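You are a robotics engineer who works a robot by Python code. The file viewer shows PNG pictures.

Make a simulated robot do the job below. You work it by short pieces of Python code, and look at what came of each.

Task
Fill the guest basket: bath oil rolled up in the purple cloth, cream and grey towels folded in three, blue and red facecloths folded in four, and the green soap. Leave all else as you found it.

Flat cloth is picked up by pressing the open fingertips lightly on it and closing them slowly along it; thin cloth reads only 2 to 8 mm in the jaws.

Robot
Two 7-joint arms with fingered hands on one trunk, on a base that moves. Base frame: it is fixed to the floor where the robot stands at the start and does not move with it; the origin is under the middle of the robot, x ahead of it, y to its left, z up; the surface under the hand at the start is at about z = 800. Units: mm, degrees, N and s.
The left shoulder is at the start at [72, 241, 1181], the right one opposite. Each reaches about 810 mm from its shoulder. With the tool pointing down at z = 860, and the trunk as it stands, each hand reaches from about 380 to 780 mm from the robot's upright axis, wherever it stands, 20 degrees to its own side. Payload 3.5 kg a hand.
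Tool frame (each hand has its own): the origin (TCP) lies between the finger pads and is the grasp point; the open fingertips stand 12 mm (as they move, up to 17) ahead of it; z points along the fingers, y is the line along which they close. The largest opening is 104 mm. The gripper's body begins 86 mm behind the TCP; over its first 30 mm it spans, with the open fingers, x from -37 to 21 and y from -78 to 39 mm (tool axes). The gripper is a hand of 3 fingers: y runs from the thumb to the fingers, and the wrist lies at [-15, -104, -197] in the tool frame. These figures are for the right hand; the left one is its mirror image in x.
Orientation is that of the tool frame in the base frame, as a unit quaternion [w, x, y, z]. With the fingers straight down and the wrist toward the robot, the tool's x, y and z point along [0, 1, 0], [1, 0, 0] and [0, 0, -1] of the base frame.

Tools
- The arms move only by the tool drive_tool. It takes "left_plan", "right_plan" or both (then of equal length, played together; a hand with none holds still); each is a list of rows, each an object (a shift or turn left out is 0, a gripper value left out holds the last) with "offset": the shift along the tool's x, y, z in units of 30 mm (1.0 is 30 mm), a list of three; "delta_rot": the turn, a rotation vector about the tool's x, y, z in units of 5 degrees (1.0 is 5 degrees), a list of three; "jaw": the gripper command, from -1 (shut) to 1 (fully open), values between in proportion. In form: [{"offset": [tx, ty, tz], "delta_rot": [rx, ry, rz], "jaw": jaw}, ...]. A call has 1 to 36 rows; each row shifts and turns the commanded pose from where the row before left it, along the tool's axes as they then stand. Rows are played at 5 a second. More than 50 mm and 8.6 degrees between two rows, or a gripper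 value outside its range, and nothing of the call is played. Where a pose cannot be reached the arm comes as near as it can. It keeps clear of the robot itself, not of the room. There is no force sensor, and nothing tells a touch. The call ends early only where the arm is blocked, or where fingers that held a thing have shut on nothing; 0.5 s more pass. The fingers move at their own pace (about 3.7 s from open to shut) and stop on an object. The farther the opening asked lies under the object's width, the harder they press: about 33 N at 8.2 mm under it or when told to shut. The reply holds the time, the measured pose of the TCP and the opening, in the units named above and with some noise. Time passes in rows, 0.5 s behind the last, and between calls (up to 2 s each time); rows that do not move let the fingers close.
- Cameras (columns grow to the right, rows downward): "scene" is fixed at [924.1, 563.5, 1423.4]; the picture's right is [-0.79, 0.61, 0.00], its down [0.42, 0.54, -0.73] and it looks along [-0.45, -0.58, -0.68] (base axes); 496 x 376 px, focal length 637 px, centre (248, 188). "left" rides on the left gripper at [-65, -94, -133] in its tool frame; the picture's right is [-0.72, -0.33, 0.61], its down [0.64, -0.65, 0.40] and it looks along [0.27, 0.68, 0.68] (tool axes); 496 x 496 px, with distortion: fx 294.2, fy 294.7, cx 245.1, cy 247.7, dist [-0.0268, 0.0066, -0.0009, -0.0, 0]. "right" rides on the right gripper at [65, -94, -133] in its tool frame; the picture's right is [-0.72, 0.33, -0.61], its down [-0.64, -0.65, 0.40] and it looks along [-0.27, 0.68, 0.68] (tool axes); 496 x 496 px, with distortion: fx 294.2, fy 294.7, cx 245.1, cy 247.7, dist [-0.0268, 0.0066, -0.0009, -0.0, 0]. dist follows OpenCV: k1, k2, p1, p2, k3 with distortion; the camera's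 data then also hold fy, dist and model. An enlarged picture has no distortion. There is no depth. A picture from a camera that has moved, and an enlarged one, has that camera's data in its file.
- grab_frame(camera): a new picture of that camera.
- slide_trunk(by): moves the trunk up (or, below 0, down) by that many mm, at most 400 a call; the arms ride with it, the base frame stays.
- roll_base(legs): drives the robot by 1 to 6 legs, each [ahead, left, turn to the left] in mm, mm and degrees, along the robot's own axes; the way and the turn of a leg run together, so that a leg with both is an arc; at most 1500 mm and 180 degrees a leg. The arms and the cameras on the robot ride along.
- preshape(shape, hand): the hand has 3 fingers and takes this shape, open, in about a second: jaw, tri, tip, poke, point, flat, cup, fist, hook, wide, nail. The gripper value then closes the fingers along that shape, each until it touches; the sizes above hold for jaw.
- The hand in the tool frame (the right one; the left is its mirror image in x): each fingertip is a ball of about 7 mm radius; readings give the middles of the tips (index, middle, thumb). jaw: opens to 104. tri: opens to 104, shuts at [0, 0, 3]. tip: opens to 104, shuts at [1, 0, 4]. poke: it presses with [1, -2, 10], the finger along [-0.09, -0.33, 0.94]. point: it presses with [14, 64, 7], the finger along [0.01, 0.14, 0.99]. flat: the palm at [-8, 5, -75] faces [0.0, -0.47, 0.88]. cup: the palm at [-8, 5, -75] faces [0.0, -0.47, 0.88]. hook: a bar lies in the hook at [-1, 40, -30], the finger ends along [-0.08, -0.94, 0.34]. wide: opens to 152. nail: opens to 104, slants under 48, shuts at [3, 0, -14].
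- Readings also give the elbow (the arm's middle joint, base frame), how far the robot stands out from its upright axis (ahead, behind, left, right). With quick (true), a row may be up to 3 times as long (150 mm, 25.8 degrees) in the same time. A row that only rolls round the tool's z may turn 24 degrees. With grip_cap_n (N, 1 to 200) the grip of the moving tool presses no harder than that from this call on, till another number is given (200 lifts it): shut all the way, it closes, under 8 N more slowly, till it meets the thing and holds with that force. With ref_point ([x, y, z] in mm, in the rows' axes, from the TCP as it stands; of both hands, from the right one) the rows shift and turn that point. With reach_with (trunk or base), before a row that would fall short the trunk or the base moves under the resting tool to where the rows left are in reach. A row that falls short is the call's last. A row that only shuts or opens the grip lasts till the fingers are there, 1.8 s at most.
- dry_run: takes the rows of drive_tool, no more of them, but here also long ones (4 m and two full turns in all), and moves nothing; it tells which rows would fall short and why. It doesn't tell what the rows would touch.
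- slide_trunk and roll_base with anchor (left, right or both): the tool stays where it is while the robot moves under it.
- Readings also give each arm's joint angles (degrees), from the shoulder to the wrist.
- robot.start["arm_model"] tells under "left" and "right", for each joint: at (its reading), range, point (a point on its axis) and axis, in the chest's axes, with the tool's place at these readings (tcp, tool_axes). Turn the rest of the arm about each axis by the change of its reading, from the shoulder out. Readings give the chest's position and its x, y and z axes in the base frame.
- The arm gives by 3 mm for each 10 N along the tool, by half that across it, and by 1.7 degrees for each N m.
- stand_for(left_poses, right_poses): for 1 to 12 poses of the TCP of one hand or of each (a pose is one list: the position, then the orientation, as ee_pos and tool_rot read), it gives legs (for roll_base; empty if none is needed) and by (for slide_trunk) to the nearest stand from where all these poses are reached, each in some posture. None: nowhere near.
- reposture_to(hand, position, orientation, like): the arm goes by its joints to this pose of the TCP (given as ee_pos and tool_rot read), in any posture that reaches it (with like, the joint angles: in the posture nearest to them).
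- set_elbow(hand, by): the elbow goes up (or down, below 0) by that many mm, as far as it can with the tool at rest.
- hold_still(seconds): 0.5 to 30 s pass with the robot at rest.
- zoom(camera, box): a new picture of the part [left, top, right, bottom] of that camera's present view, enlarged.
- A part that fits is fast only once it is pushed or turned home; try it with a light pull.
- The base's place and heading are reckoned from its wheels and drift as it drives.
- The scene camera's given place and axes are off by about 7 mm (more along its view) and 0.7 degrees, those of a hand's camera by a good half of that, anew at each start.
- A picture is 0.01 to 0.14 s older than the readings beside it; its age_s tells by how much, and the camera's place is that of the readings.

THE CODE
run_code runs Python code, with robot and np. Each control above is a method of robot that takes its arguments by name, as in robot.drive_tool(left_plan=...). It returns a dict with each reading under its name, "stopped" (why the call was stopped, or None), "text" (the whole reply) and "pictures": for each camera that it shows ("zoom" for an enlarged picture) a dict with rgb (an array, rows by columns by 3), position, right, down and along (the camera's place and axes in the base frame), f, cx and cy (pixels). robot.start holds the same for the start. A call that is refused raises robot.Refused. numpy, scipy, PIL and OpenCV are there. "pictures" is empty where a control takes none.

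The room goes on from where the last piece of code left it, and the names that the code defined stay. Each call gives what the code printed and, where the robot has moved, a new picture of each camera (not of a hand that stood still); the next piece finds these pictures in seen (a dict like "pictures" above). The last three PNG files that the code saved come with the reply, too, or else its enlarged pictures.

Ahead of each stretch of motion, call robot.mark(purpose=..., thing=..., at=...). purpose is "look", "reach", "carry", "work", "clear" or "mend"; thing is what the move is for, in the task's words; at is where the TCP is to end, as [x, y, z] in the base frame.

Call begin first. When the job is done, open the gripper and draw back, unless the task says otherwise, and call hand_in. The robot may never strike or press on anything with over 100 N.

Request:
begin()

```text
The code runs in /workdir/runs/start0.
clock: 0.0
left_ee_pos: [450.6, 280.3, 1024.0]
left_tool_rot: [0.001, 0.707, 0.707, 0.001]
left_opening: 103.7
left_shape: jaw
left_fingertips: [[-6.2, 58.3, 3.4], [10.9, 58.8, 3.4], [0.2, -59.6, 2.3]]
left_joint angles: [52.6, 59.2, -26.5, 133.6, 56.0, -99.0, 50.2]
left_elbow: [206.0, 493.0, 1081.0]
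right_ee_pos: [461.5, -99.8, 936.7]
right_tool_rot: [-0.001, 0.707, 0.707, -0.001]
right_opening: 103.7
right_shape: jaw
right_fingertips: [[5.9, 58.0, 2.9], [-11.7, 58.7, 4.2], [0.1, -58.2, 2.1]]
right_joint angles: [77.1, 34.7, -77.4, 126.0, 38.8, -97.0, 82.3]
right_elbow: [320.0, -389.0, 1091.9]
trunk travel left (down, up): [-278.0, 476.0]
robot x, y, heading: [2.3, -0.7, -0.1]
stands out: [540.0, 240.0, 570.0, 450.0]
chest position: [52.4, 0.0, 1184.2]
chest axes: [[0.9894, 0.0, -0.1454], [0.0, 1.0, 0.0], [0.1454, 0.0, 0.9894]]
at 0 s; pictures: scene, right, left
```

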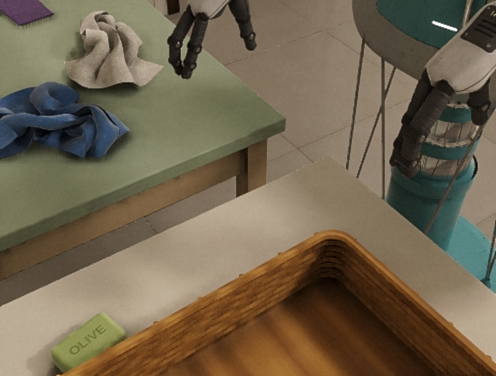

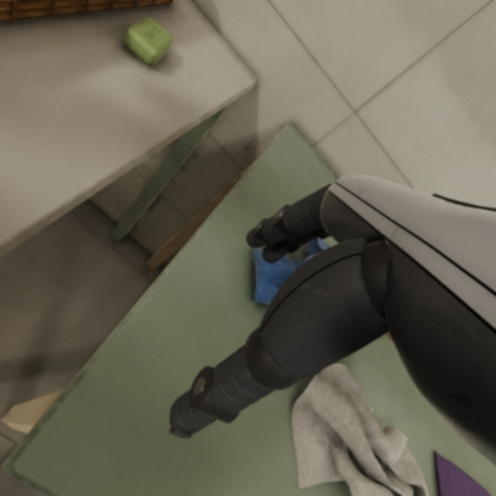

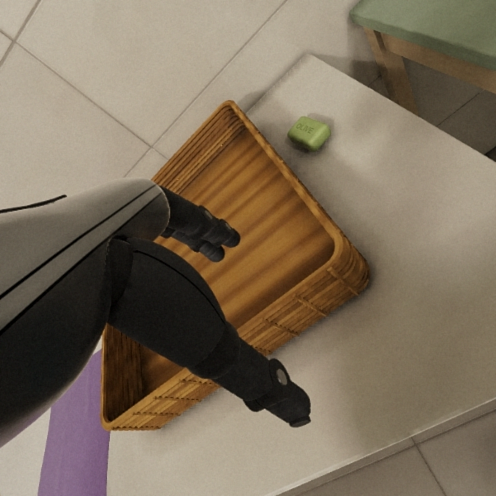

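```python
import numpy as np, cv2, json
from PIL import Image
s=robot.start
for k,v in s.items():
    if k not in('pictures',): print(k, v if k!='text' else '')
for c,p in s['pictures'].items():
    print(c,{k:(v if k!='rgb' else v.shape) for k,v in p.items()})
    Image.fromarray(p['rgb']).resize((p['rgb'].shape[1]*2,p['rgb'].shape[0]*2),Image.LANCZOS).save(f'{c}0.png')
```

```text
stopped None
text 
clock 0.0
left_ee_pos [450.6, 280.3, 1024.0]
left_tool_rot [0.001, 0.707, 0.707, 0.001]
left_opening 103.7
left_shape jaw
left_fingertips [[-6.2, 58.3, 3.4], [10.9, 58.8, 3.4], [0.2, -59.6, 2.3]]
left_joint angles [52.6, 59.2, -26.5, 133.6, 56.0, -99.0, 50.2]
left_elbow [206.0, 493.0, 1081.0]
right_ee_pos [461.5, -99.8, 936.7]
right_tool_rot [-0.001, 0.707, 0.707, -0.001]
right_opening 103.7
right_shape jaw
right_fingertips [[5.9, 58.0, 2.9], [-11.7, 58.7, 4.2], [0.1, -58.2, 2.1]]
right_joint angles [77.1, 34.7, -77.4, 126.0, 38.8, -97.0, 82.3]
right_elbow [320.0, -389.0, 1091.9]
trunk travel left (down, up) [-278.0, 476.0]
robot x, y, heading [2.3, -0.7, -0.1]
stands out [540.0, 240.0, 570.0, 450.0]
chest position [52.4, 0.0, 1184.2]
chest axes [[0.9894, 0.0, -0.1454], [0.0, 1.0, 0.0], [0.1454, 0.0, 0.9894]]
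arm_model {'left': {'at': [52.61, 59.25, -26.5, 133.64, 55.97, -98.96, 50.17], 'range': [[-66.0, 170.0], [-23.0, 147.0], [-147.0, 147.0], [2.0, 144.0], [-164.0, 164.0], [-115.0, 115.0], [-172.0, 172.0]], 'point': [[20.0, 173.5, 0.0], [20.0, 240.5, 0.0], [56.8, 318.3, -28.1], [166.9, 493.2, -79.9], [221.9, 438.9, -27.0], [285.0, 295.4, 79.1], [324.2, 295.4, 40.5]], 'axis': [[0.0, -1.0, 0.0], [0.6072, 0.0, 0.7946], [-0.4063, -0.8594, 0.3105], [0.3401, -0.4576, -0.8215], [-0.3334, 0.7582, -0.5603], [-0.5384, -0.641, -0.547], [-0.7126, -0.0002, 0.7015]], 'slides': [False, False, False, False, False, False, False], 'tcp': [417.3, 280.3, -100.6], 'tool_axes': [[-0.0006, 1.0, -0.0003], [0.9891, 0.0006, 0.1469], [0.1469, -0.0002, -0.9891]]}, 'right': {'at': [77.14, 34.7, -77.36, 126.0, 38.76, -96.99, 82.3], 'range': [[-66.0, 170.0], [-23.0, 147.0], [-147.0, 147.0], [2.0, 144.0], [-164.0, 164.0], [-115.0, 115.0], [-172.0, 172.0]], 'point': [[20.0, -173.5, 0.0], [20.0, -240.5, 0.0], [92.5, -292.0, -16.6], [278.7, -389.2, -52.6], [307.9, -301.2, -39.3], [309.1, -115.0, -5.2], [348.2, -115.0, -43.9]], 'axis': [[0.0, -1.0, 0.0], [-0.2226, 0.0, -0.9749], [0.8015, -0.5693, -0.183], [0.0957, -0.18, 0.979], [0.0065, 0.9836, 0.1802], [0.6978, -0.1335, 0.7037], [0.7102, 0.0005, -0.7041]], 'slides': [False, False, False, False, False, False, False], 'tcp': [440.7, -99.8, -185.4], 'tool_axes': [[-0.0006, 1.0, 0.0], [0.9897, 0.0006, 0.1434], [0.1434, 0.0001, -0.9897]]}}
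scene {'position': array([ 924.1,  563.5, 1423.4]), 'right': array([-0.7891,  0.6142,  0.    ]), 'down': array([ 0.4194,  0.5388, -0.7307]), 'along': array([-0.4488, -0.5766, -0.6827]), 'f': 637.3, 'cx': 248.0, 'cy': 188.0, 'age_s': 0.047, 'rgb': (376, 496, 3)}
right {'position': array([ 367.2,  -34.8, 1070.5]), 'right': array([ 0.3272, -0.7191,  0.613 ]), 'down': array([-0.6534, -0.6409, -0.403 ]), 'along': array([ 0.6827, -0.2686, -0.6796]), 'f': 294.2, 'cx': 245.1, 'cy': 247.7, 'fy': 294.7, 'dist': array([-0.0268,  0.0066, -0.0009, -0.    ,  0.    ]), 'model': 'radial', 'age_s': 0.046, 'rgb': (496, 496, 3)}
left {'position': array([ 355.9,  215.1, 1156.9]), 'right': array([-0.3251, -0.7197, -0.6134]), 'down': array([-0.6521,  0.6405, -0.4056]), 'along': array([ 0.6848,  0.2682, -0.6775]), 'f': 294.2, 'cx': 245.1, 'cy': 247.7, 'fy': 294.7, 'dist': array([-0.0268,  0.0066, -0.0009, -0.    ,  0.    ]), 'model': 'radial', 'age_s': 0.049, 'rgb': (496, 496, 3)}
at 0 s; pictures: scene0.png, right0.png, left0.png
```

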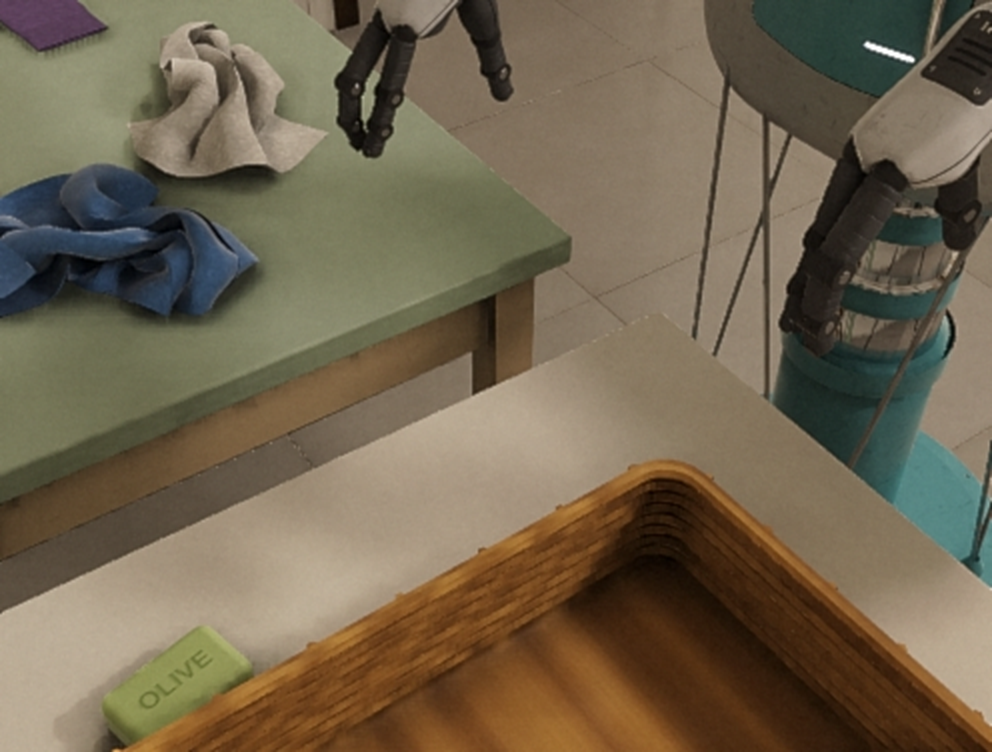

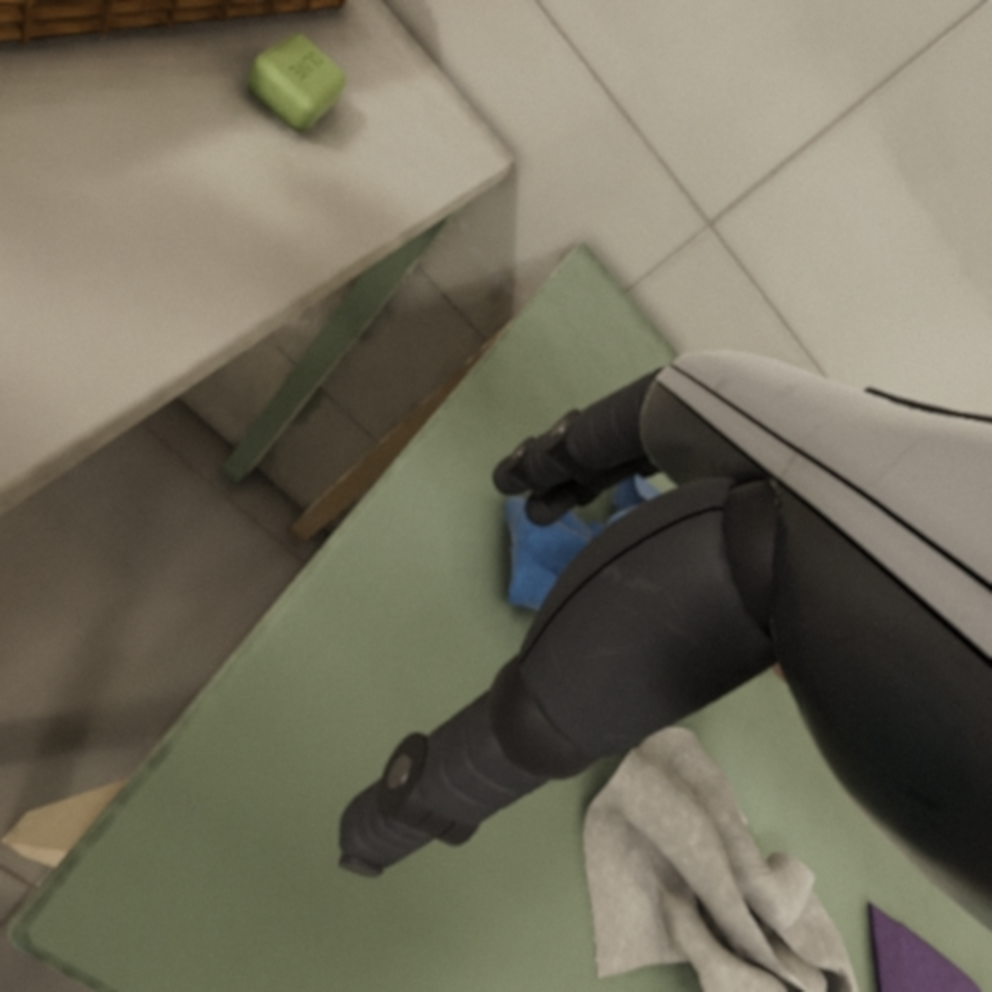

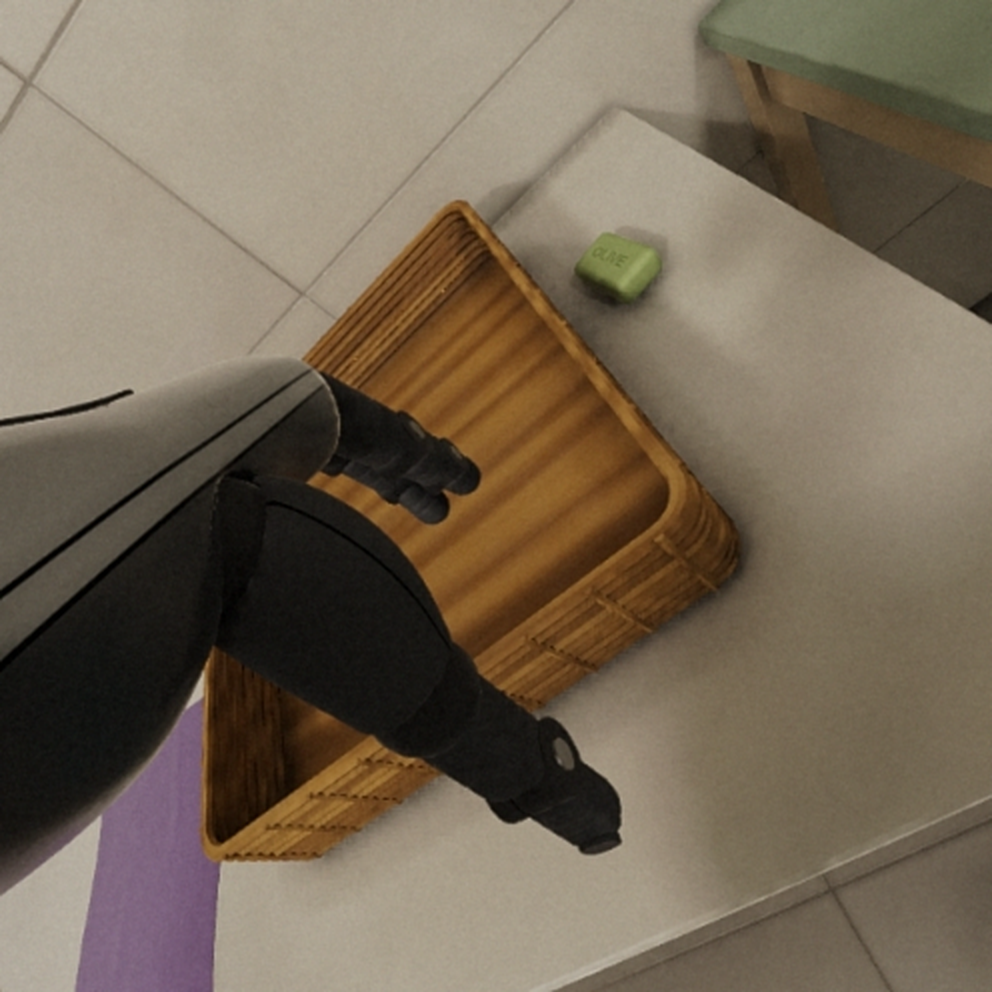

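```python
open('h.py','w').write('''
import numpy as np, cv2
from PIL import Image
from scipy.spatial.transform import Rotation as Rot
def Kd(p):
    K=np.array([[p['f'],0,p['cx']],[0,p.get('fy',p['f']),p['cy']],[0,0,1.]])
    d=np.array(p.get('dist',np.zeros(5)),float)
    return K,d
def Rc(p): return np.array([p['right'],p['down'],p['along']],float)
def ray(p,u,v):
    K,d=Kd(p)
    x=cv2.undistortPoints(np.array([[[u,v]]],float),K,d)[0,0]
    r=Rc(p).T@np.array([x[0],x[1],1.]); return np.array(p['position'],float),r/np.linalg.norm(r)
def onz(p,u,v,z):
    o,r=ray(p,u,v); return o+r*(z-o[2])/r[2]
def proj(p,P):
    P=np.asarray(P,float); q=(P-np.array(p['position']))@Rc(p).T
    K,d=Kd(p); zz=np.where(q[...,2]>1,q[...,2],np.nan)
    x=q[...,0]/zz; y=q[...,1]/zz; r2=x*x+y*y
    k=1+d[0]*r2+d[1]*r2*r2+d[4]*r2**3
    xd=x*k+2*d[2]*x*y+d[3]*(r2+2*x*x); yd=y*k+d[2]*(r2+2*y*y)+2*d[3]*x*y
    return np.stack([K[0,0]*xd+K[0,2],K[1,1]*yd+K[1,2]],-1)
def tri(obs):
    A=np.zeros((3,3));b=np.zeros(3);rs=[]
    for p,u,v in obs:
        o,r=ray(p,u,v);M=np.eye(3)-np.outer(r,r);A+=M;b+=M@o;rs.append((o,M))
    X=np.linalg.solve(A,b)
    return X,[round(float(np.linalg.norm(M@(X-o))),1) for o,M in rs]
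def ortho(p,z,xr,yr,s=1.0,grid=50,name=None):
    # picture: up=+x, left=+y
    xs=np.arange(xr[1],xr[0],-1/s); ys=np.arange(yr[1],yr[0],-1/s)
    X,Y=np.meshgrid(xs,ys,indexing='ij')
    uv=np.nan_to_num(proj(p,np.stack([X,Y,np.full_like(X,z)],-1)),nan=-100).astype(np.float32)
    im=cv2.remap(p['rgb'],uv[...,0],uv[...,1],cv2.INTER_CUBIC)
    if grid:
        ov=im.copy()
        for x in range(int(np.ceil(xr[0]/grid))*grid,int(xr[1]),grid):
            r=int(round((xr[1]-x)*s)); cv2.line(ov,(0,r),(im.shape[1],r),(255,255,255),1)
        for y in range(int(np.ceil(yr[0]/grid))*grid,int(yr[1]),grid):
            c=int(round((yr[1]-y)*s)); cv2.line(ov,(c,0),(c,im.shape[0]),(255,255,255),1)
        im=cv2.addWeighted(im,.75,ov,.25,0)
        st=grid if grid*s>=40 else grid*2
        for x in range(int(np.ceil(xr[0]/st))*st,int(xr[1]),st):
            cv2.putText(im,str(x),(2,int((xr[1]-x)*s)-2),0,.4,(255,255,0),1)
        for y in range(int(np.ceil(yr[0]/st))*st,int(yr[1]),st):
            cv2.putText(im,str(y),(int((yr[1]-y)*s)+2,12),0,.4,(0,255,255),1)
    if name: Image.fromarray(im).save(name)
    return im
def big(p,name,k=2):
    Image.fromarray(p['rgb']).resize((int(p['rgb'].shape[1]*k),int(p['rgb'].shape[0]*k)),Image.LANCZOS).save(name)
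''')
exec(open('h.py').read())
P0=s['pictures']
print('soap',tri([(P0['scene'],88,342),(P0['left'],308,129),(P0['right'],151,35)]))
print('white far corner',tri([(P0['left'],308,53),(P0['right'],257,81)]))
print('green near corner',tri([(P0['scene'],286,119),(P0['right'],4,465)]))
print('green far corner',tri([(P0['left'],350,13),(P0['right'],290,121)]))
print('basket corner',tri([(P0['scene'],332,232),(P0['left'],336,236)]))
for c in P0: ortho(P0[c],800,(100,1200),(-800,900),0.6,name=f'o_{c}.png')
```

```text
soap (array([816.28654907, 143.63528506, 821.39308415]), [3.3, 4.9, 5.7])
white far corner (array([1048.35639259,    7.68941137,  800.16687614]), [0.8, 0.8])
green near corner (array([352.55796972, -64.66170259, 787.95527298]), [2.4, 2.4])
green far corner (array([1037.35887343, -102.50592665,  799.69518819]), [1.0, 1.0])
basket corner (array([544.1745114 , 225.34288402, 890.33070014]), [4.6, 4.6])
at 0 s; pictures: o_scene.png, o_right.png, o_left.png
```

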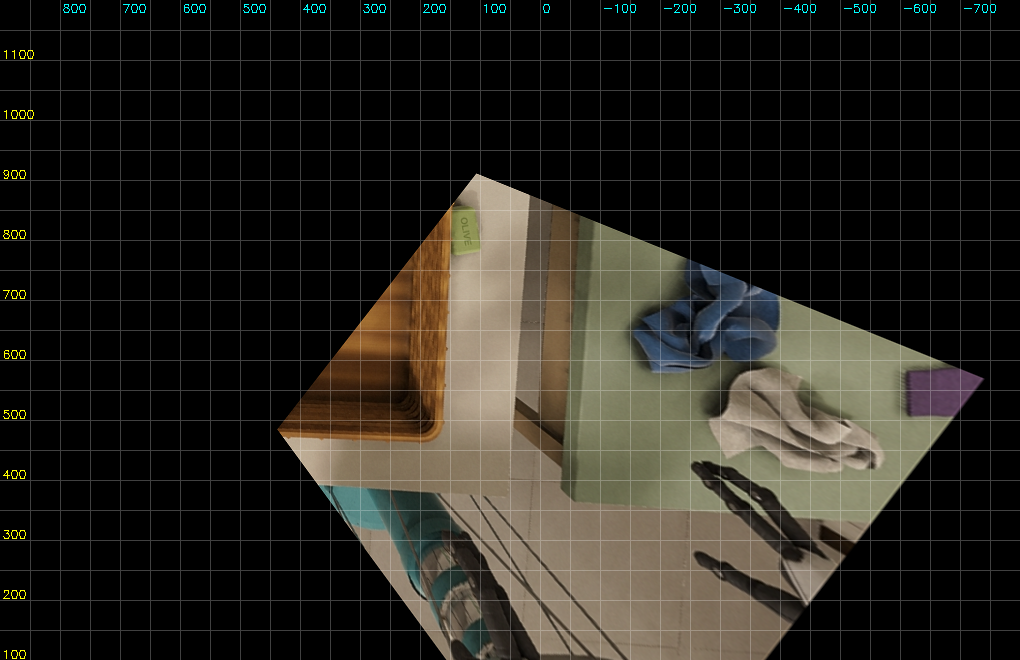

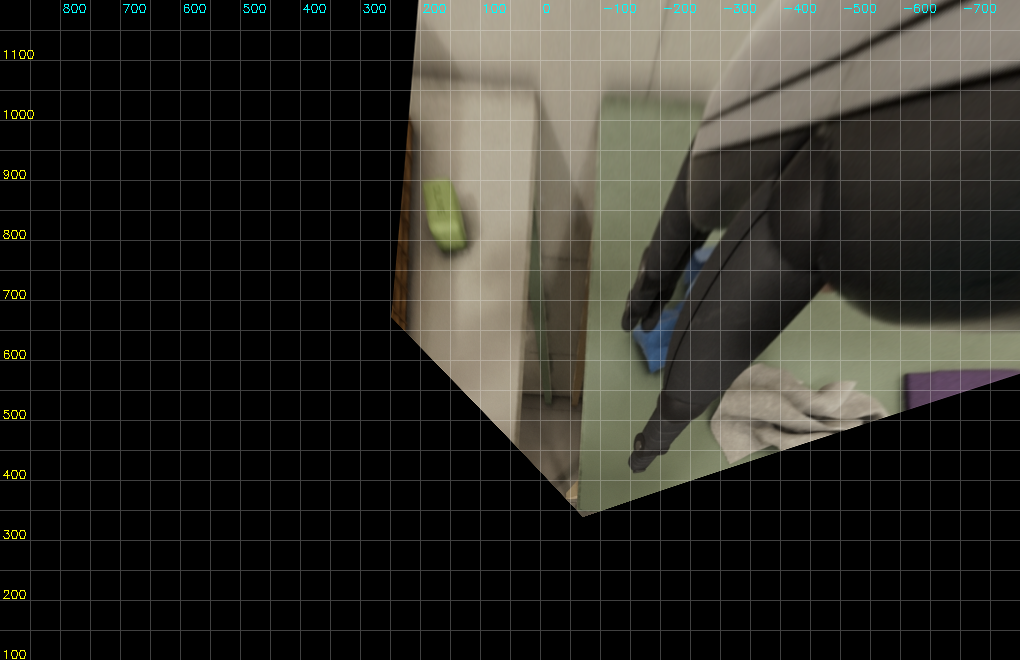

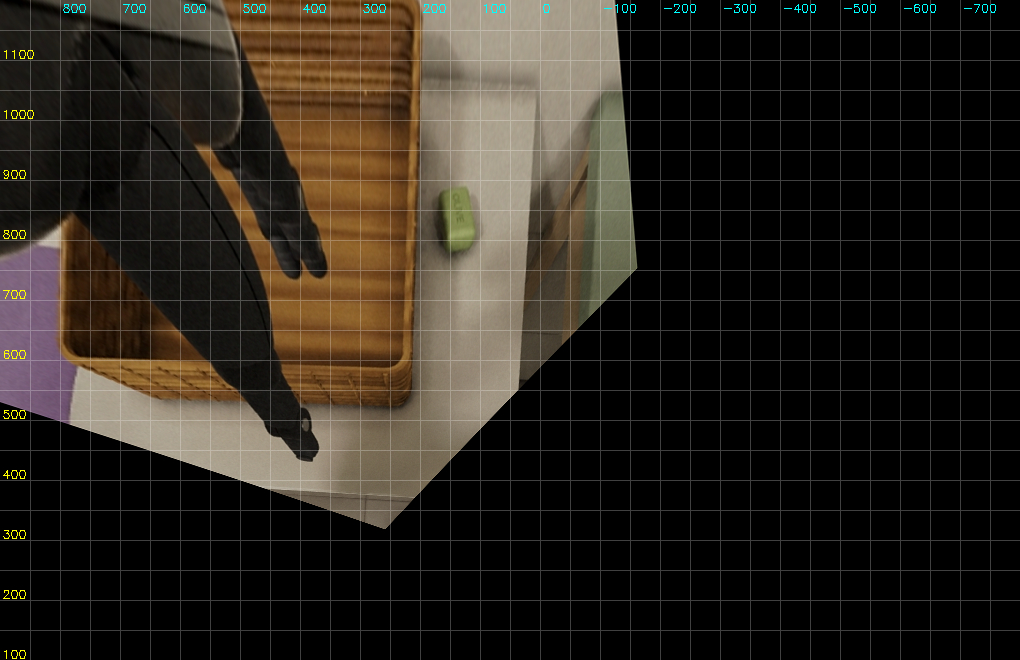

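```python
open('m.py','w').write('''
from scipy.spatial.transform import Slerp
R0=np.array([[0,1,0],[1,0,0],[0,0,-1.]]).T
def q2R(q): return Rot.from_quat([q[1],q[2],q[3],q[0]]).as_matrix()
def R2q(R):
    q=Rot.from_matrix(R).as_quat(); return [float(q[3]),float(q[0]),float(q[1]),float(q[2])]
def rz(a): return Rot.from_euler('z',a,degrees=True).as_matrix()
def ry(a): return Rot.from_euler('y',a,degrees=True).as_matrix()
def rx(a): return Rot.from_euler('x',a,degrees=True).as_matrix()
def ori(yaw=0,pitch=0,roll=0):
    # yaw about world z; pitch>0: fingers point forward (tool +y side); roll>0: fingers point to tool +x
    return rz(yaw)@R0@rx(-pitch)@ry(roll)
def ypr(R):
    e=Rot.from_matrix(R0.T@R).as_euler('ZXY',degrees=True); return np.round([-e[0],-e[1],e[2]],1)
ST={}
CMD={}
def upd(r,sync=True):
    for k,v in r.items():
        if k not in('pictures','text'): ST[k]=v
    if sync:
        for h in('left','right'):
            if h+'_ee_pos' in r: CMD[h]=(np.array(r[h+'_ee_pos'],float),q2R(r[h+'_tool_rot']))
    return r
def meas(h): return np.array(ST[h+'_ee_pos'],float),q2R(ST[h+'_tool_rot'])
def show():
    for h in('left','right'):
        p,R=meas(h); print(h,p,'ypr',ypr(R),'open',ST[h+'_opening'],ST[h+'_shape'],'q',ST[h+'_joint angles'],'elb',ST[h+'_elbow'])
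    print('base',ST['robot x, y, heading'],'trunk',ST['trunk travel left (down, up)'],'chest',ST['chest position'],'t',ST['clock'],'stopped',ST.get('stopped'))
def rows_from(start,poses):
    p,R=start;out=[]
    for (p2,R2,j) in poses:
        d={'offset':[float(a) for a in R.T@(p2-p)/30],'delta_rot':[float(a) for a in Rot.from_matrix(R.T@R2).as_rotvec(degrees=True)/5]}
        if j is not None: d['jaw']=float(np.clip(j,-1,1))
        out.append(d);p,R=p2,R2
    return out
def jw(mm): return mm/52.-1
def interp(wps,step=40,rstep=8):
    # wps: list of dicts {left:(p,R,jaw),right:...,step:,n:}
    hs=[h for h in('left','right') if any(h in w for w in wps)]
    cur={h:CMD[h] for h in hs}; out={h:[] for h in hs}
    for w in wps:
        n=w.get('n',1);tg={}
        for h in hs:
            t=w.get(h,(None,None,None)); t=tuple(t)+(None,)*(3-len(t))
            p=cur[h][0] if t[0] is None else np.array(t[0],float); R=cur[h][1] if t[1] is None else t[1]
            tg[h]=(p,R,t[2])
            n=max(n,int(np.ceil(np.linalg.norm(p-cur[h][0])/w.get('step',step)-1e-6)),int(np.ceil(np.degrees(Rot.from_matrix(cur[h][1].T@R).magnitude())/w.get('rstep',rstep)-1e-6)))
        for h in hs:
            p0,Ra=cur[h];p,R,j=tg[h];rv=Rot.from_matrix(Ra.T@R).as_rotvec()
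            for i in range(1,n+1):
                out[h].append((p0+(p-p0)*i/n,Ra@Rot.from_rotvec(rv*i/n).as_matrix(),j))
            cur[h]=(p,R)
    return out
def dry(wps,**kw):
    out=interp([{k:v for k,v in w.items() if k not in('step','n','rstep')} for w in wps],step=1e4,rstep=170)
    r=robot.dry_run(**{h+'_plan':rows_from(CMD[h],out[h]) for h in out},**kw)
    return r['text']
def play(out,**kw):
    n=len(next(iter(out.values())));r=None
    nch=int(np.ceil(n/36)); ch=int(np.ceil(n/nch))
    for a in range(0,n,ch):
        r=robot.drive_tool(**{h+'_plan':rows_from(CMD[h],out[h][a:a+ch]) for h in out},**kw)
        upd(r,sync=False)
        bad=bool(r['stopped'])
        for h in out:
            CMD[h]=out[h][a:a+ch][-1][:2]
            p,R=meas(h);e=np.linalg.norm(p-CMD[h][0]);er=np.degrees(Rot.from_matrix(R.T@CMD[h][1]).magnitude())
            if e>4 or er>2.5: print('  dev',h,np.round(p-CMD[h][0],1),round(er,1))
        if bad or 'short' in r['text']:
            print('STOP',r['stopped'],r['text'][:700]); upd(r); raise RuntimeError('stopped')
    return r
def go(wps,step=40,rstep=8,**kw): return play(interp(wps,step,rstep),**kw)
def camat(h,p,R):
    sx=1 if h=='right' else -1
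    b=P0[h]; ph=np.array(robot.start[h+'_ee_pos']);Rh=q2R(robot.start[h+'_tool_rot'])
    c=dict(b); c['position']=p+R@(Rh.T@(b['position']-ph))
    for k in('right','down','along'): c[k]=R@Rh.T@b[k]
    return c
def grab(c):
    return robot.grab_frame(camera=c)['pictures'][c]
def zoom(c,box):
    return robot.zoom(camera=c,box=[int(b) for b in box])['pictures']['zoom']
''')
exec(open('m.py').read())
upd(s); show()
mask=np.full((496,496,3),255,np.uint8)
poly=np.array([[245,240],[335,178],[496,200],[496,465],[410,390],[388,333],[290,387],[185,440],[168,415],[245,340],[275,290],[270,262]])
mR=mask.copy(); cv2.fillPoly(mR,[poly],(60,60,60)); 
pl=poly.copy(); pl[:,0]=490-pl[:,0]; pl[pl[:,0]<0,0]=0
mL=mask.copy(); cv2.fillPoly(mL,[pl],(60,60,60))
HM={'left':mL,'right':mR}
def cover(h,p,R,xr=(200,1200),yr=(-1600,1600),sc=.3):
    c=camat(h,np.array(p,float),R); c['rgb']=HM[h]
    return ortho(c,800,xr,yr,sc,grid=100)
ims=[cover('right',[350,-450,1350],ori(-45,-20)),cover('right',[350,-500,1350],ori(-60,-25)),cover('right',[450,-550,1350],ori(-40,-35)),cover('left',[450,600,1350],ori(40,-35))]
Image.fromarray(np.vstack(ims)).save('cov.png')
print(ypr(ori(30,20,10)), ori(0,20,0)[:,2], ori(0,0,20)[:,2])
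```

```text
left [ 450.6  280.3 1024. ] ypr [0.  0.2 0. ] open 103.7 jaw q [52.6, 59.2, -26.5, 133.6, 56.0, -99.0, 50.2] elb [206.0, 493.0, 1081.0]
right [461.5 -99.8 936.7] ypr [ 0.  -0.2  0. ] open 103.7 jaw q [77.1, 34.7, -77.4, 126.0, 38.8, -97.0, 82.3] elb [320.0, -389.0, 1091.9]
base [2.3, -0.7, -0.1] trunk [-278.0, 476.0] chest [52.4, 0.0, 1184.2] t 0.0 stopped None
[30. 20. 10.] [ 0.34202014  0.         -0.93969262] [ 0.          0.34202014 -0.93969262]
at 0 s; pictures: cov.png
```

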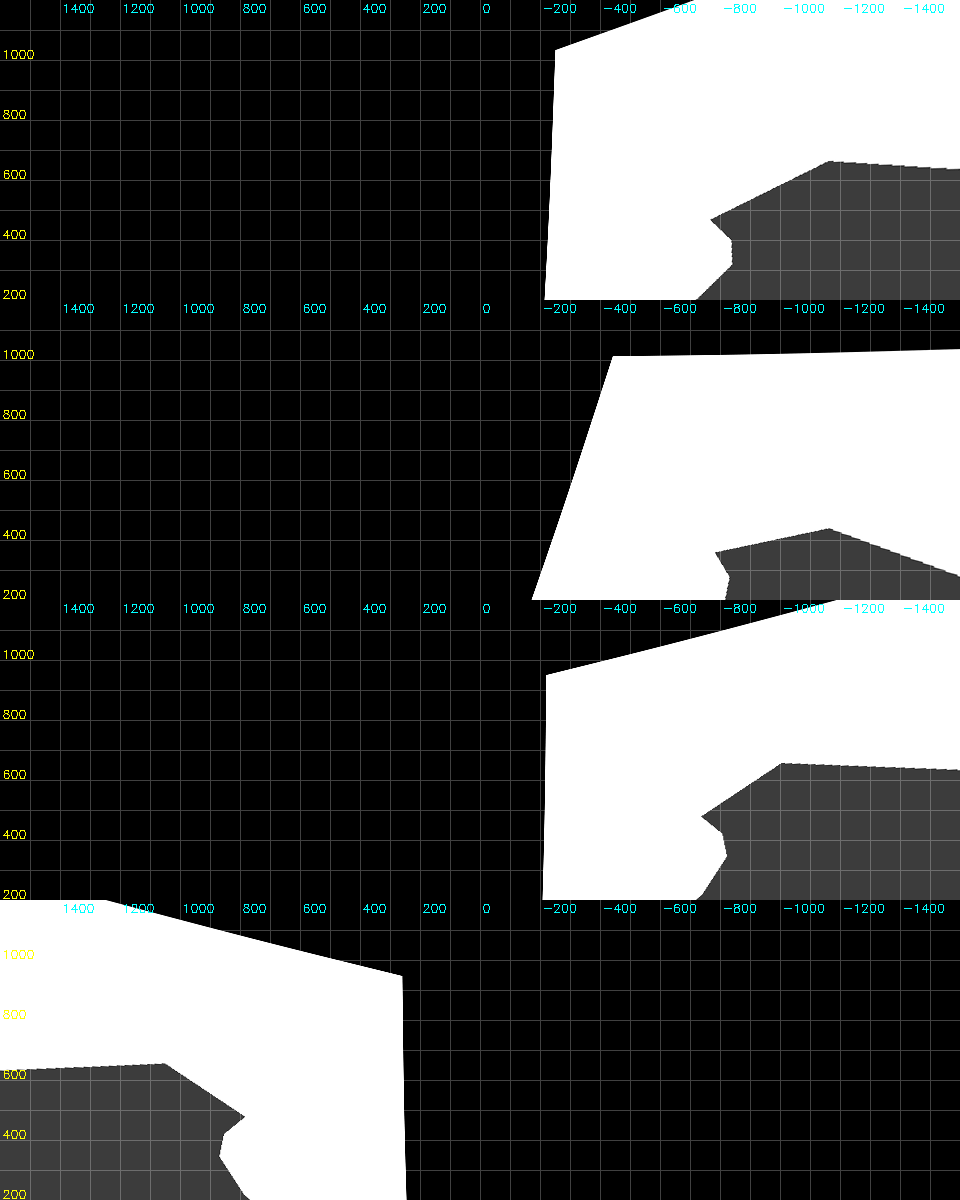

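```python
ims=[cover('right',[330,-480,1350],ori(-55,-12)),cover('right',[300,-520,1350],ori(-50,-5)),cover('left',[300,600,1350],ori(55,-12)),cover('left',[300,620,1350],ori(50,-5))]
Image.fromarray(np.vstack(ims)).save('cov.png')
print(dry([{'right':([330,-480,1050],ori(-55,-12)),'left':([300,600,1050],ori(55,-12))}]))
```

```text
every row is in reach
left fingertips at the last pose, as now bent (base frame): [[337.0, 642.0, 1035.0], [323.0, 653.0, 1034.0], [267.0, 552.0, 1060.0]]
right fingertips at the last pose, as now bent (base frame): [[367.0, -523.0, 1035.0], [354.0, -533.0, 1034.0], [297.0, -433.0, 1060.0]]
at 0 s; pictures: scene, cov.png
```

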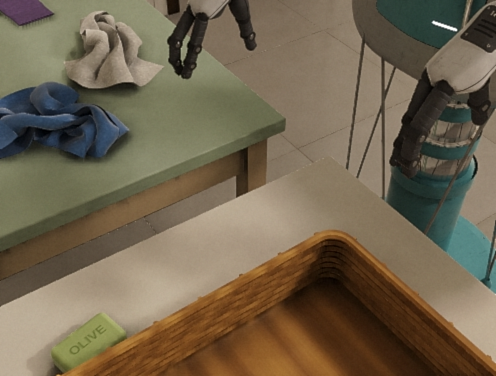

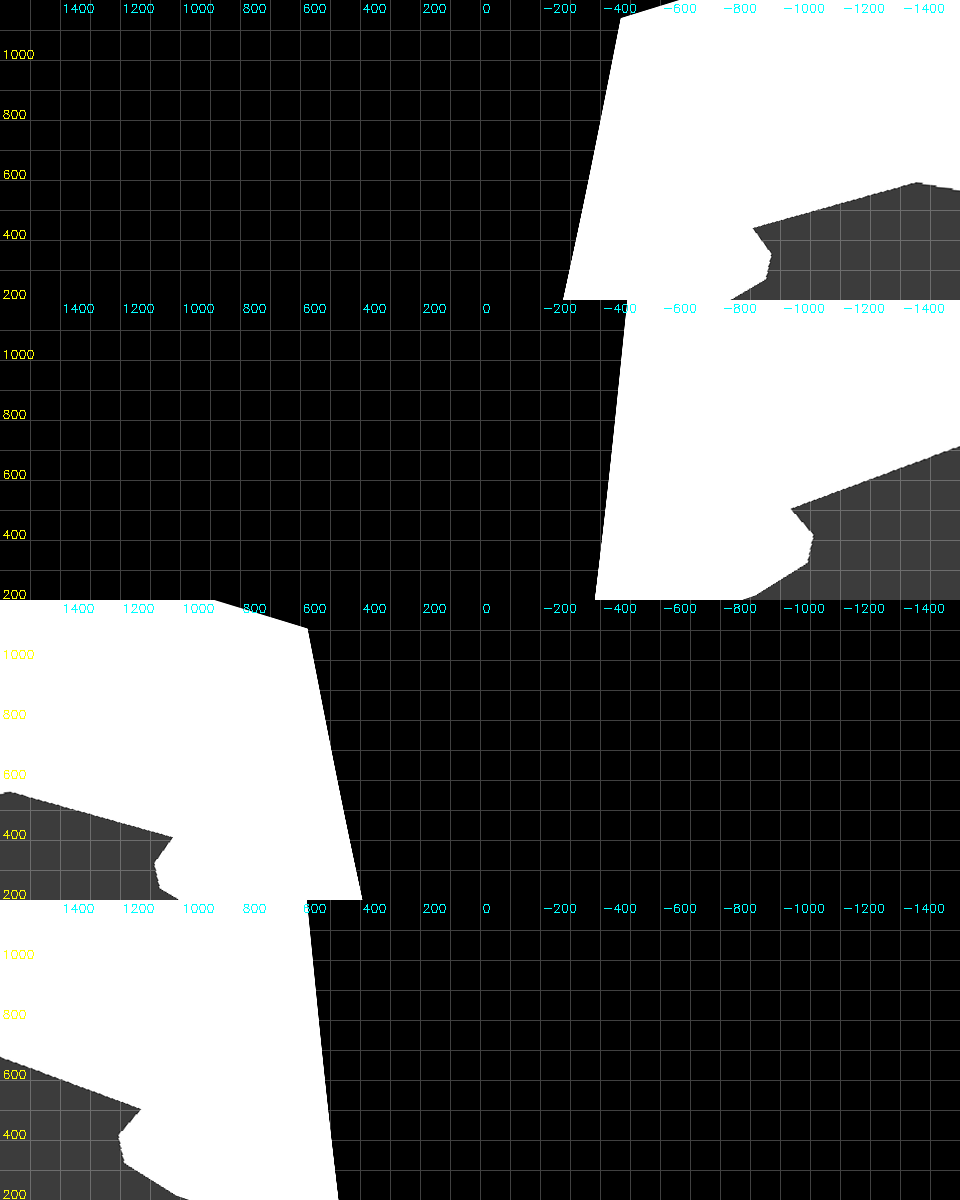

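```python
robot.mark(purpose='look',thing='the cloths and bath oil on both tables',at=[330,-430,1320])
r=upd(robot.slide_trunk(by=250)); show()
r=go([{'right':([330,-430,1320],ori(-58,-14)),'left':([300,580,1320],ori(58,-14))}],step=45); show()
S1={c:grab(c) for c in('left','right','scene')}
ortho(S1['left'],800,(200,1200),(300,1800),.7,100,'a.png');ortho(S1['right'],800,(200,1200),(-1600,-100),.7,100,'b.png')
```

```text
left [ 450.8  279.8 1273.3] ypr [ 0. -0.  0.] open 103.7 jaw q [48.3, 51.8, -28.4, 123.2, 50.8, -99.1, 43.3] elb [188.0, 469.0, 1319.0]
right [ 461.4  -99.9 1185.4] ypr [ 0.2 -0.2  0. ] open 103.7 jaw q [51.3, 25.2, -53.8, 115.6, 26.3, -101.7, 59.3] elb [254.0, -348.0, 1266.0]
base [2.3, -0.7, -0.1] trunk [-528.0, 226.0] chest [5.9, 0.0, 1434.0] t 3.5 stopped None
left [ 299.   580.2 1321.3] ypr [ 58.1 -14.   -0.1] open 103.7 jaw q [-15.7, 75.8, 50.7, 106.0, 62.1, -113.3, 53.0] elb [28.0, 538.0, 1378.0]
right [ 328.7 -429.8 1321.7] ypr [-58.3 -14.2   0.3] open 103.7 jaw q [73.5, 86.2, -49.4, 124.7, 78.5, -111.1, 90.1] elb [71.0, -540.0, 1439.0]
base [2.3, -0.7, -0.1] trunk [-528.0, 226.0] chest [5.5, -0.1, 1434.2] t 5.8 stopped None
at 6 s; pictures: scene, right, left, a.png, b.png
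```

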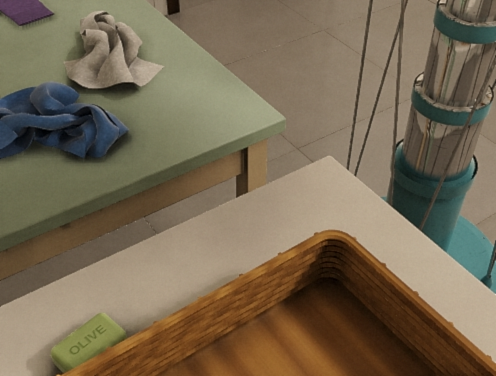

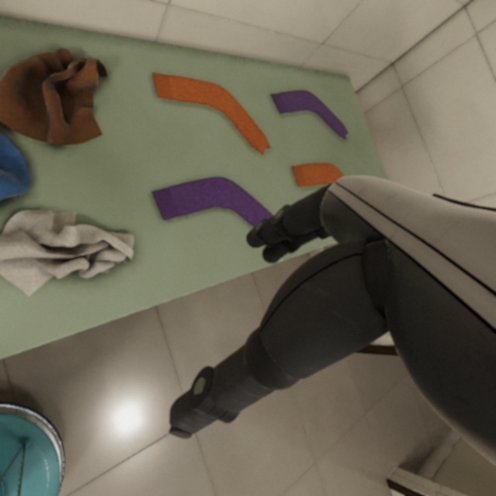

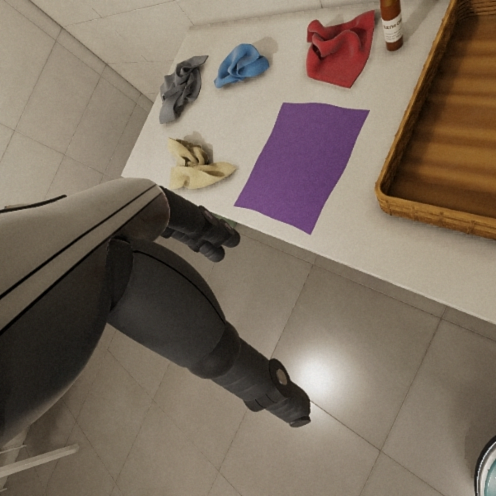

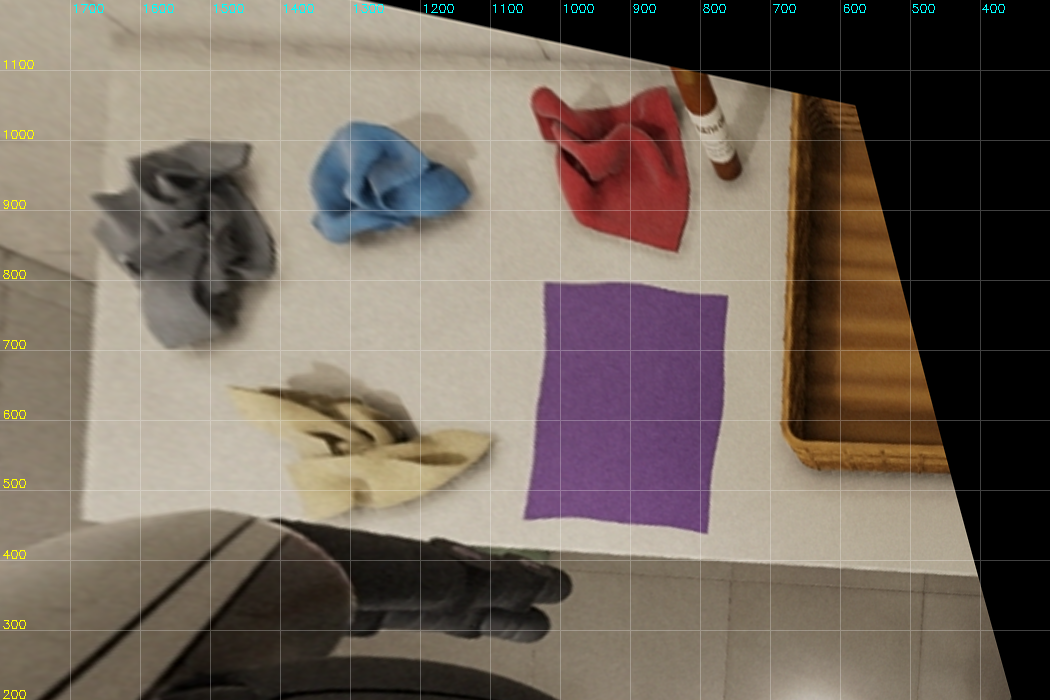

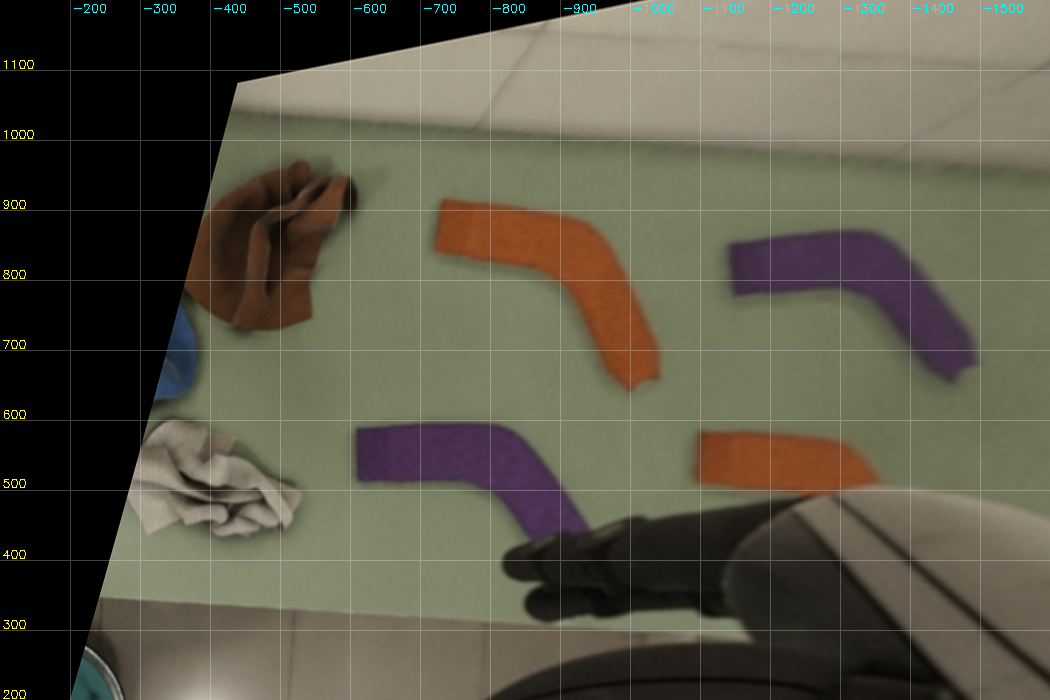

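```python
Z1={}
Z1['a']=zoom('left',[140,30,290,180]); Z1['b']=zoom('left',[280,0,430,150]); Z1['c']=zoom('left',[140,90,380,330]);Z1['d']=zoom('left',[150,115,250,215])
for k in Z1: print(k,Z1[k]['rgb'].shape,Z1[k]['f'])
big(Z1['a'],'a.png',1.8);big(Z1['b'],'b.png',1.8);big(Z1['d'],'c.png',1.8)
```

```text
a (496, 496, 3) 956.6
b (496, 496, 3) 945.3
c (496, 496, 3) 602.0
d (496, 496, 3) 1449.5
at 6 s; pictures: a.png, b.png, c.png
```

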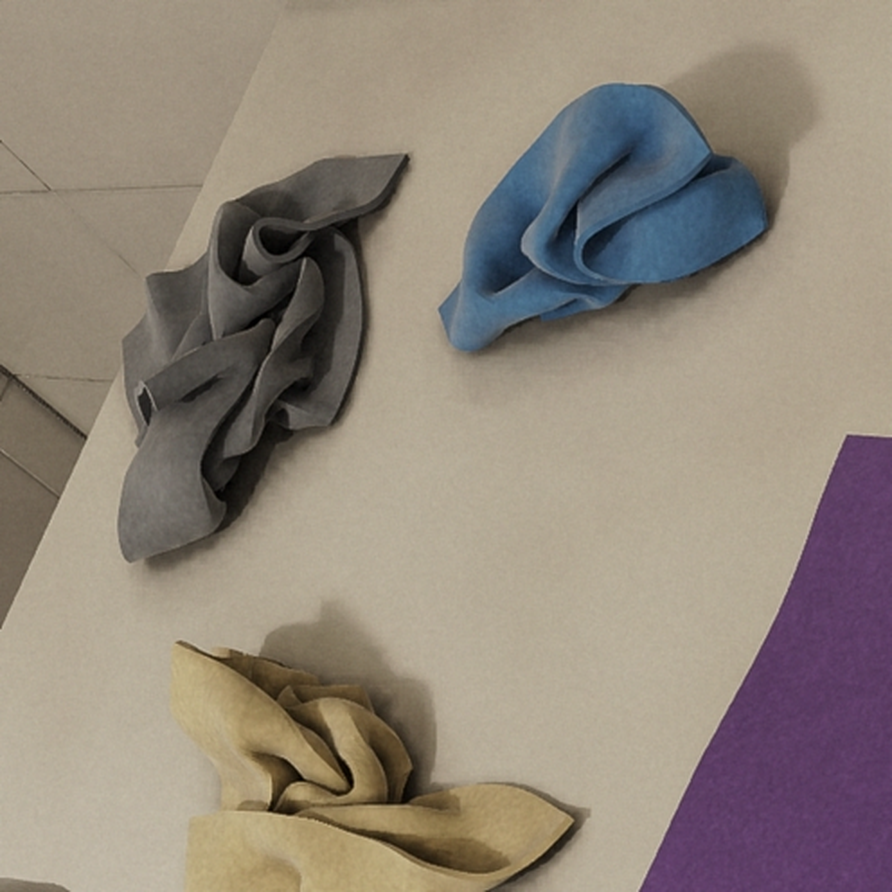

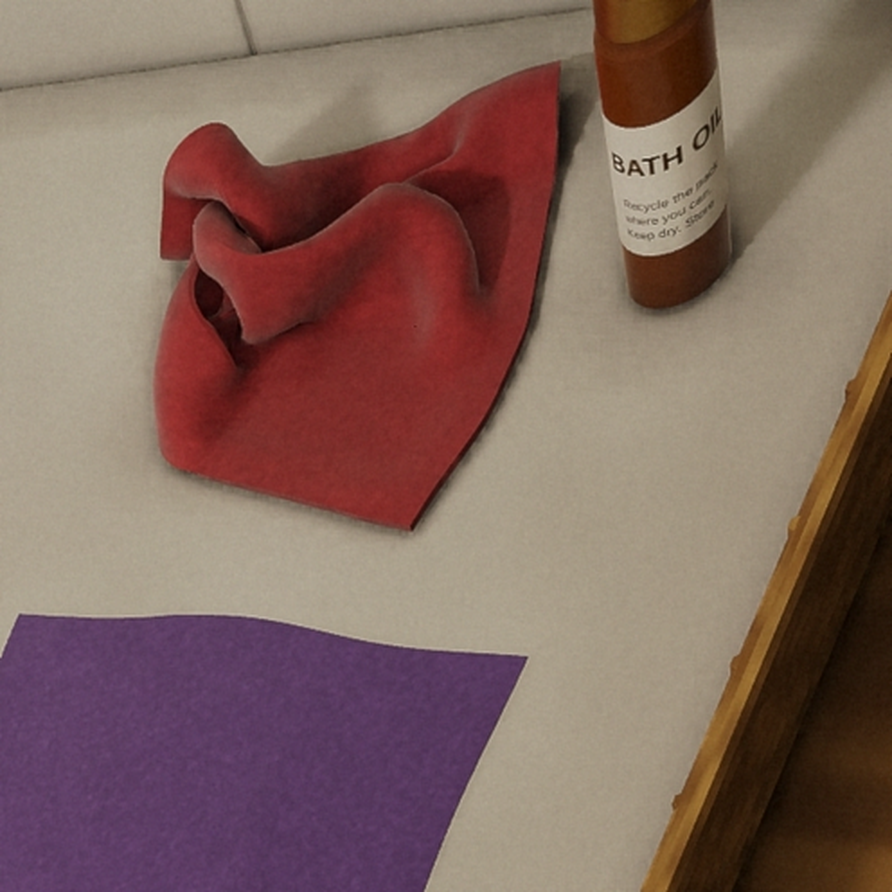

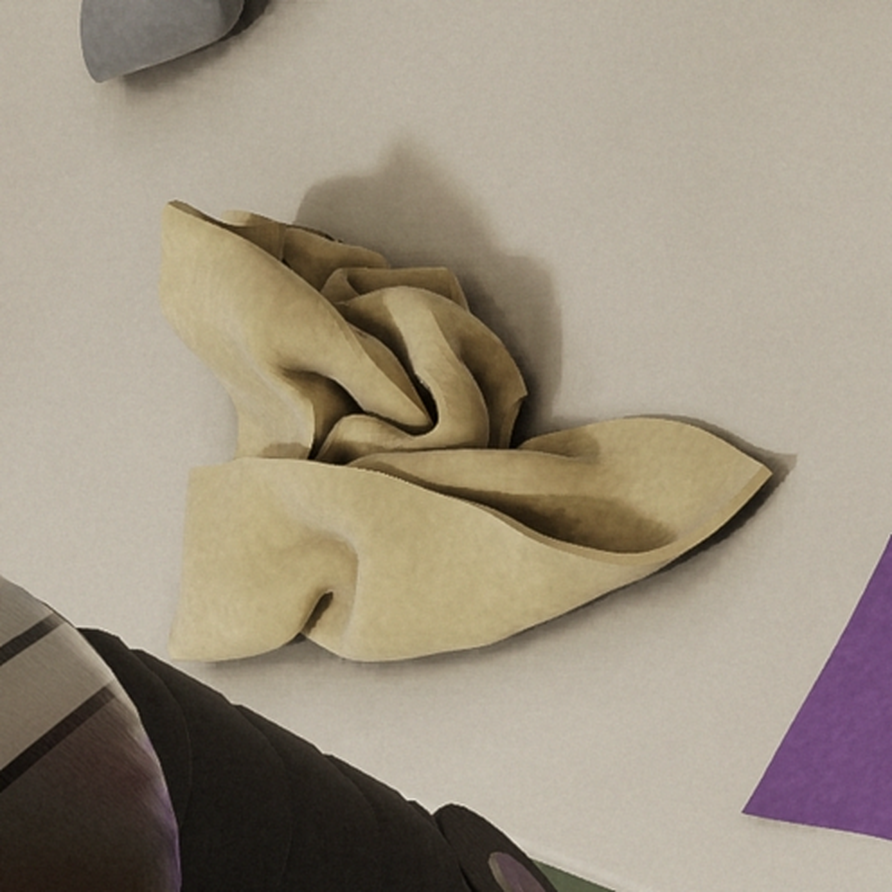

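```python
big(zoom('scene',[0,0,190,170]),'a.png',1.8);big(zoom('right',[0,30,280,310]),'b.png',1.8)
```

```text
at 6 s; pictures: a.png, b.png
```

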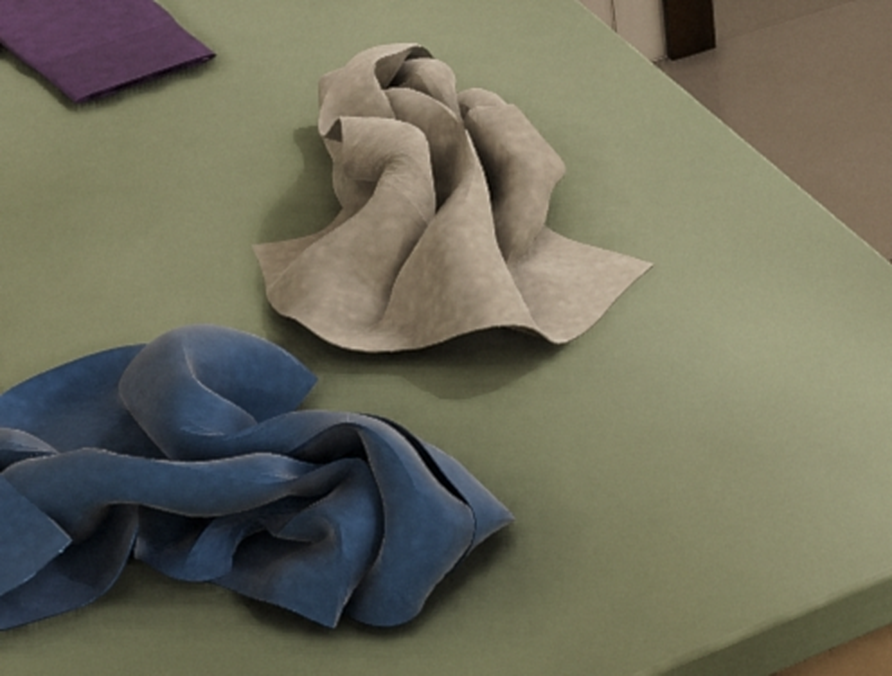

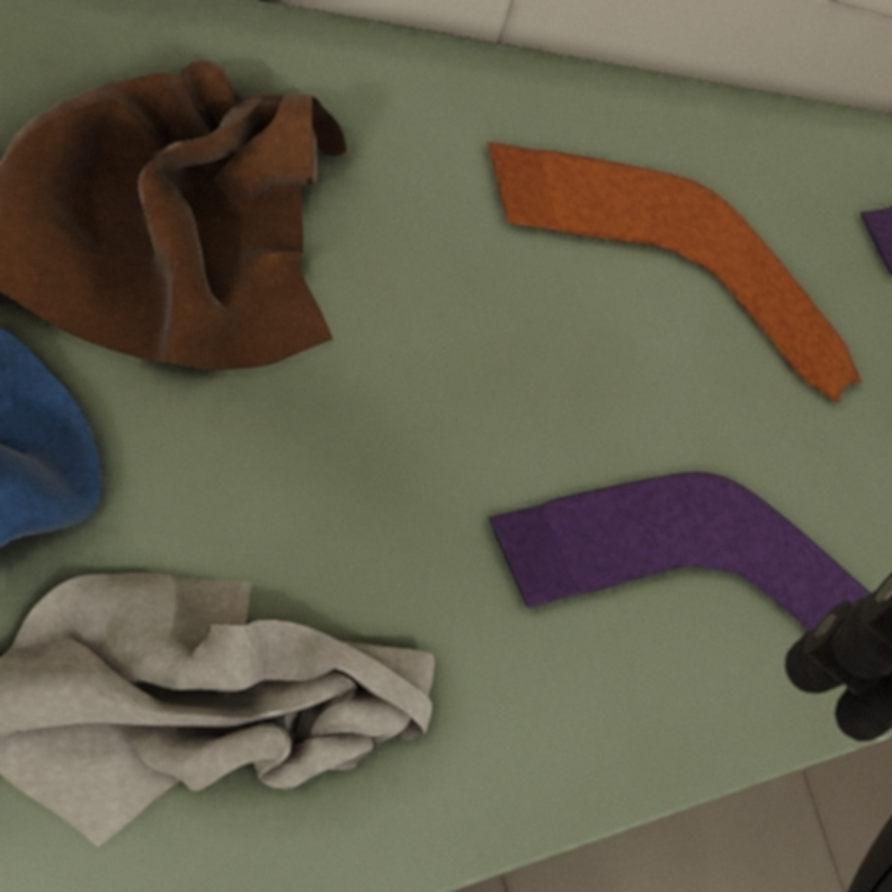

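```python
a=ortho(S1['left'],0,(-900,1000),(-300,2300),.4,100); Image.fromarray(a).save('a.png')
zb=Z1['b']; k=1.8
def zp(u,v,k=1.8): return ((u+.5)/k-.5,(v+.5)/k-.5)
for nm,(u,v) in dict(bl=(630,297),br=(731,268),front=(668,309),pur_fl=(20,614),pur_fr=(528,657),red1=(412,530),red2=(560,65)).items(): print(nm,onz(zb,*zp(u,v),800).round(1))
zc=Z1['c']; big(zc,'b.png',2)
# radius of the bottle from its silhouette
o,r1=ray(zb,*zp(617,230));o,r2=ray(zb,*zp(728,205))
h1=r1[:2]/np.linalg.norm(r1[:2]);h2=r2[:2]/np.linalg.norm(r2[:2]);ang=np.arccos(h1@h2);f=onz(zb,*zp(672,308),800);d=np.linalg.norm(f[:2]-o[:2]);rad=d*np.sin(ang/2)/(1-np.sin(ang/2));hh=(h1+h2)/np.linalg.norm(h1+h2)
print('radius',rad,'centre',o[:2]+hh*(d+rad))
big(zoom('left',[0,380,116,496]),'c.png',1.5)
```

```text
bl [948.1 774.7 800. ]
br [957.3 737.3 800. ]
front [940.4 756.7 800. ]
pur_fl [ 796.8 1021.1  800. ]
pur_fr [777.7 759.3 800. ]
red1 [838.9 831.6 800. ]
red2 [1074.  847.  800.]
radius 20.2345420257335 centre [960.79118983 759.58513084]
at 6 s; pictures: a.png, b.png, c.png
```

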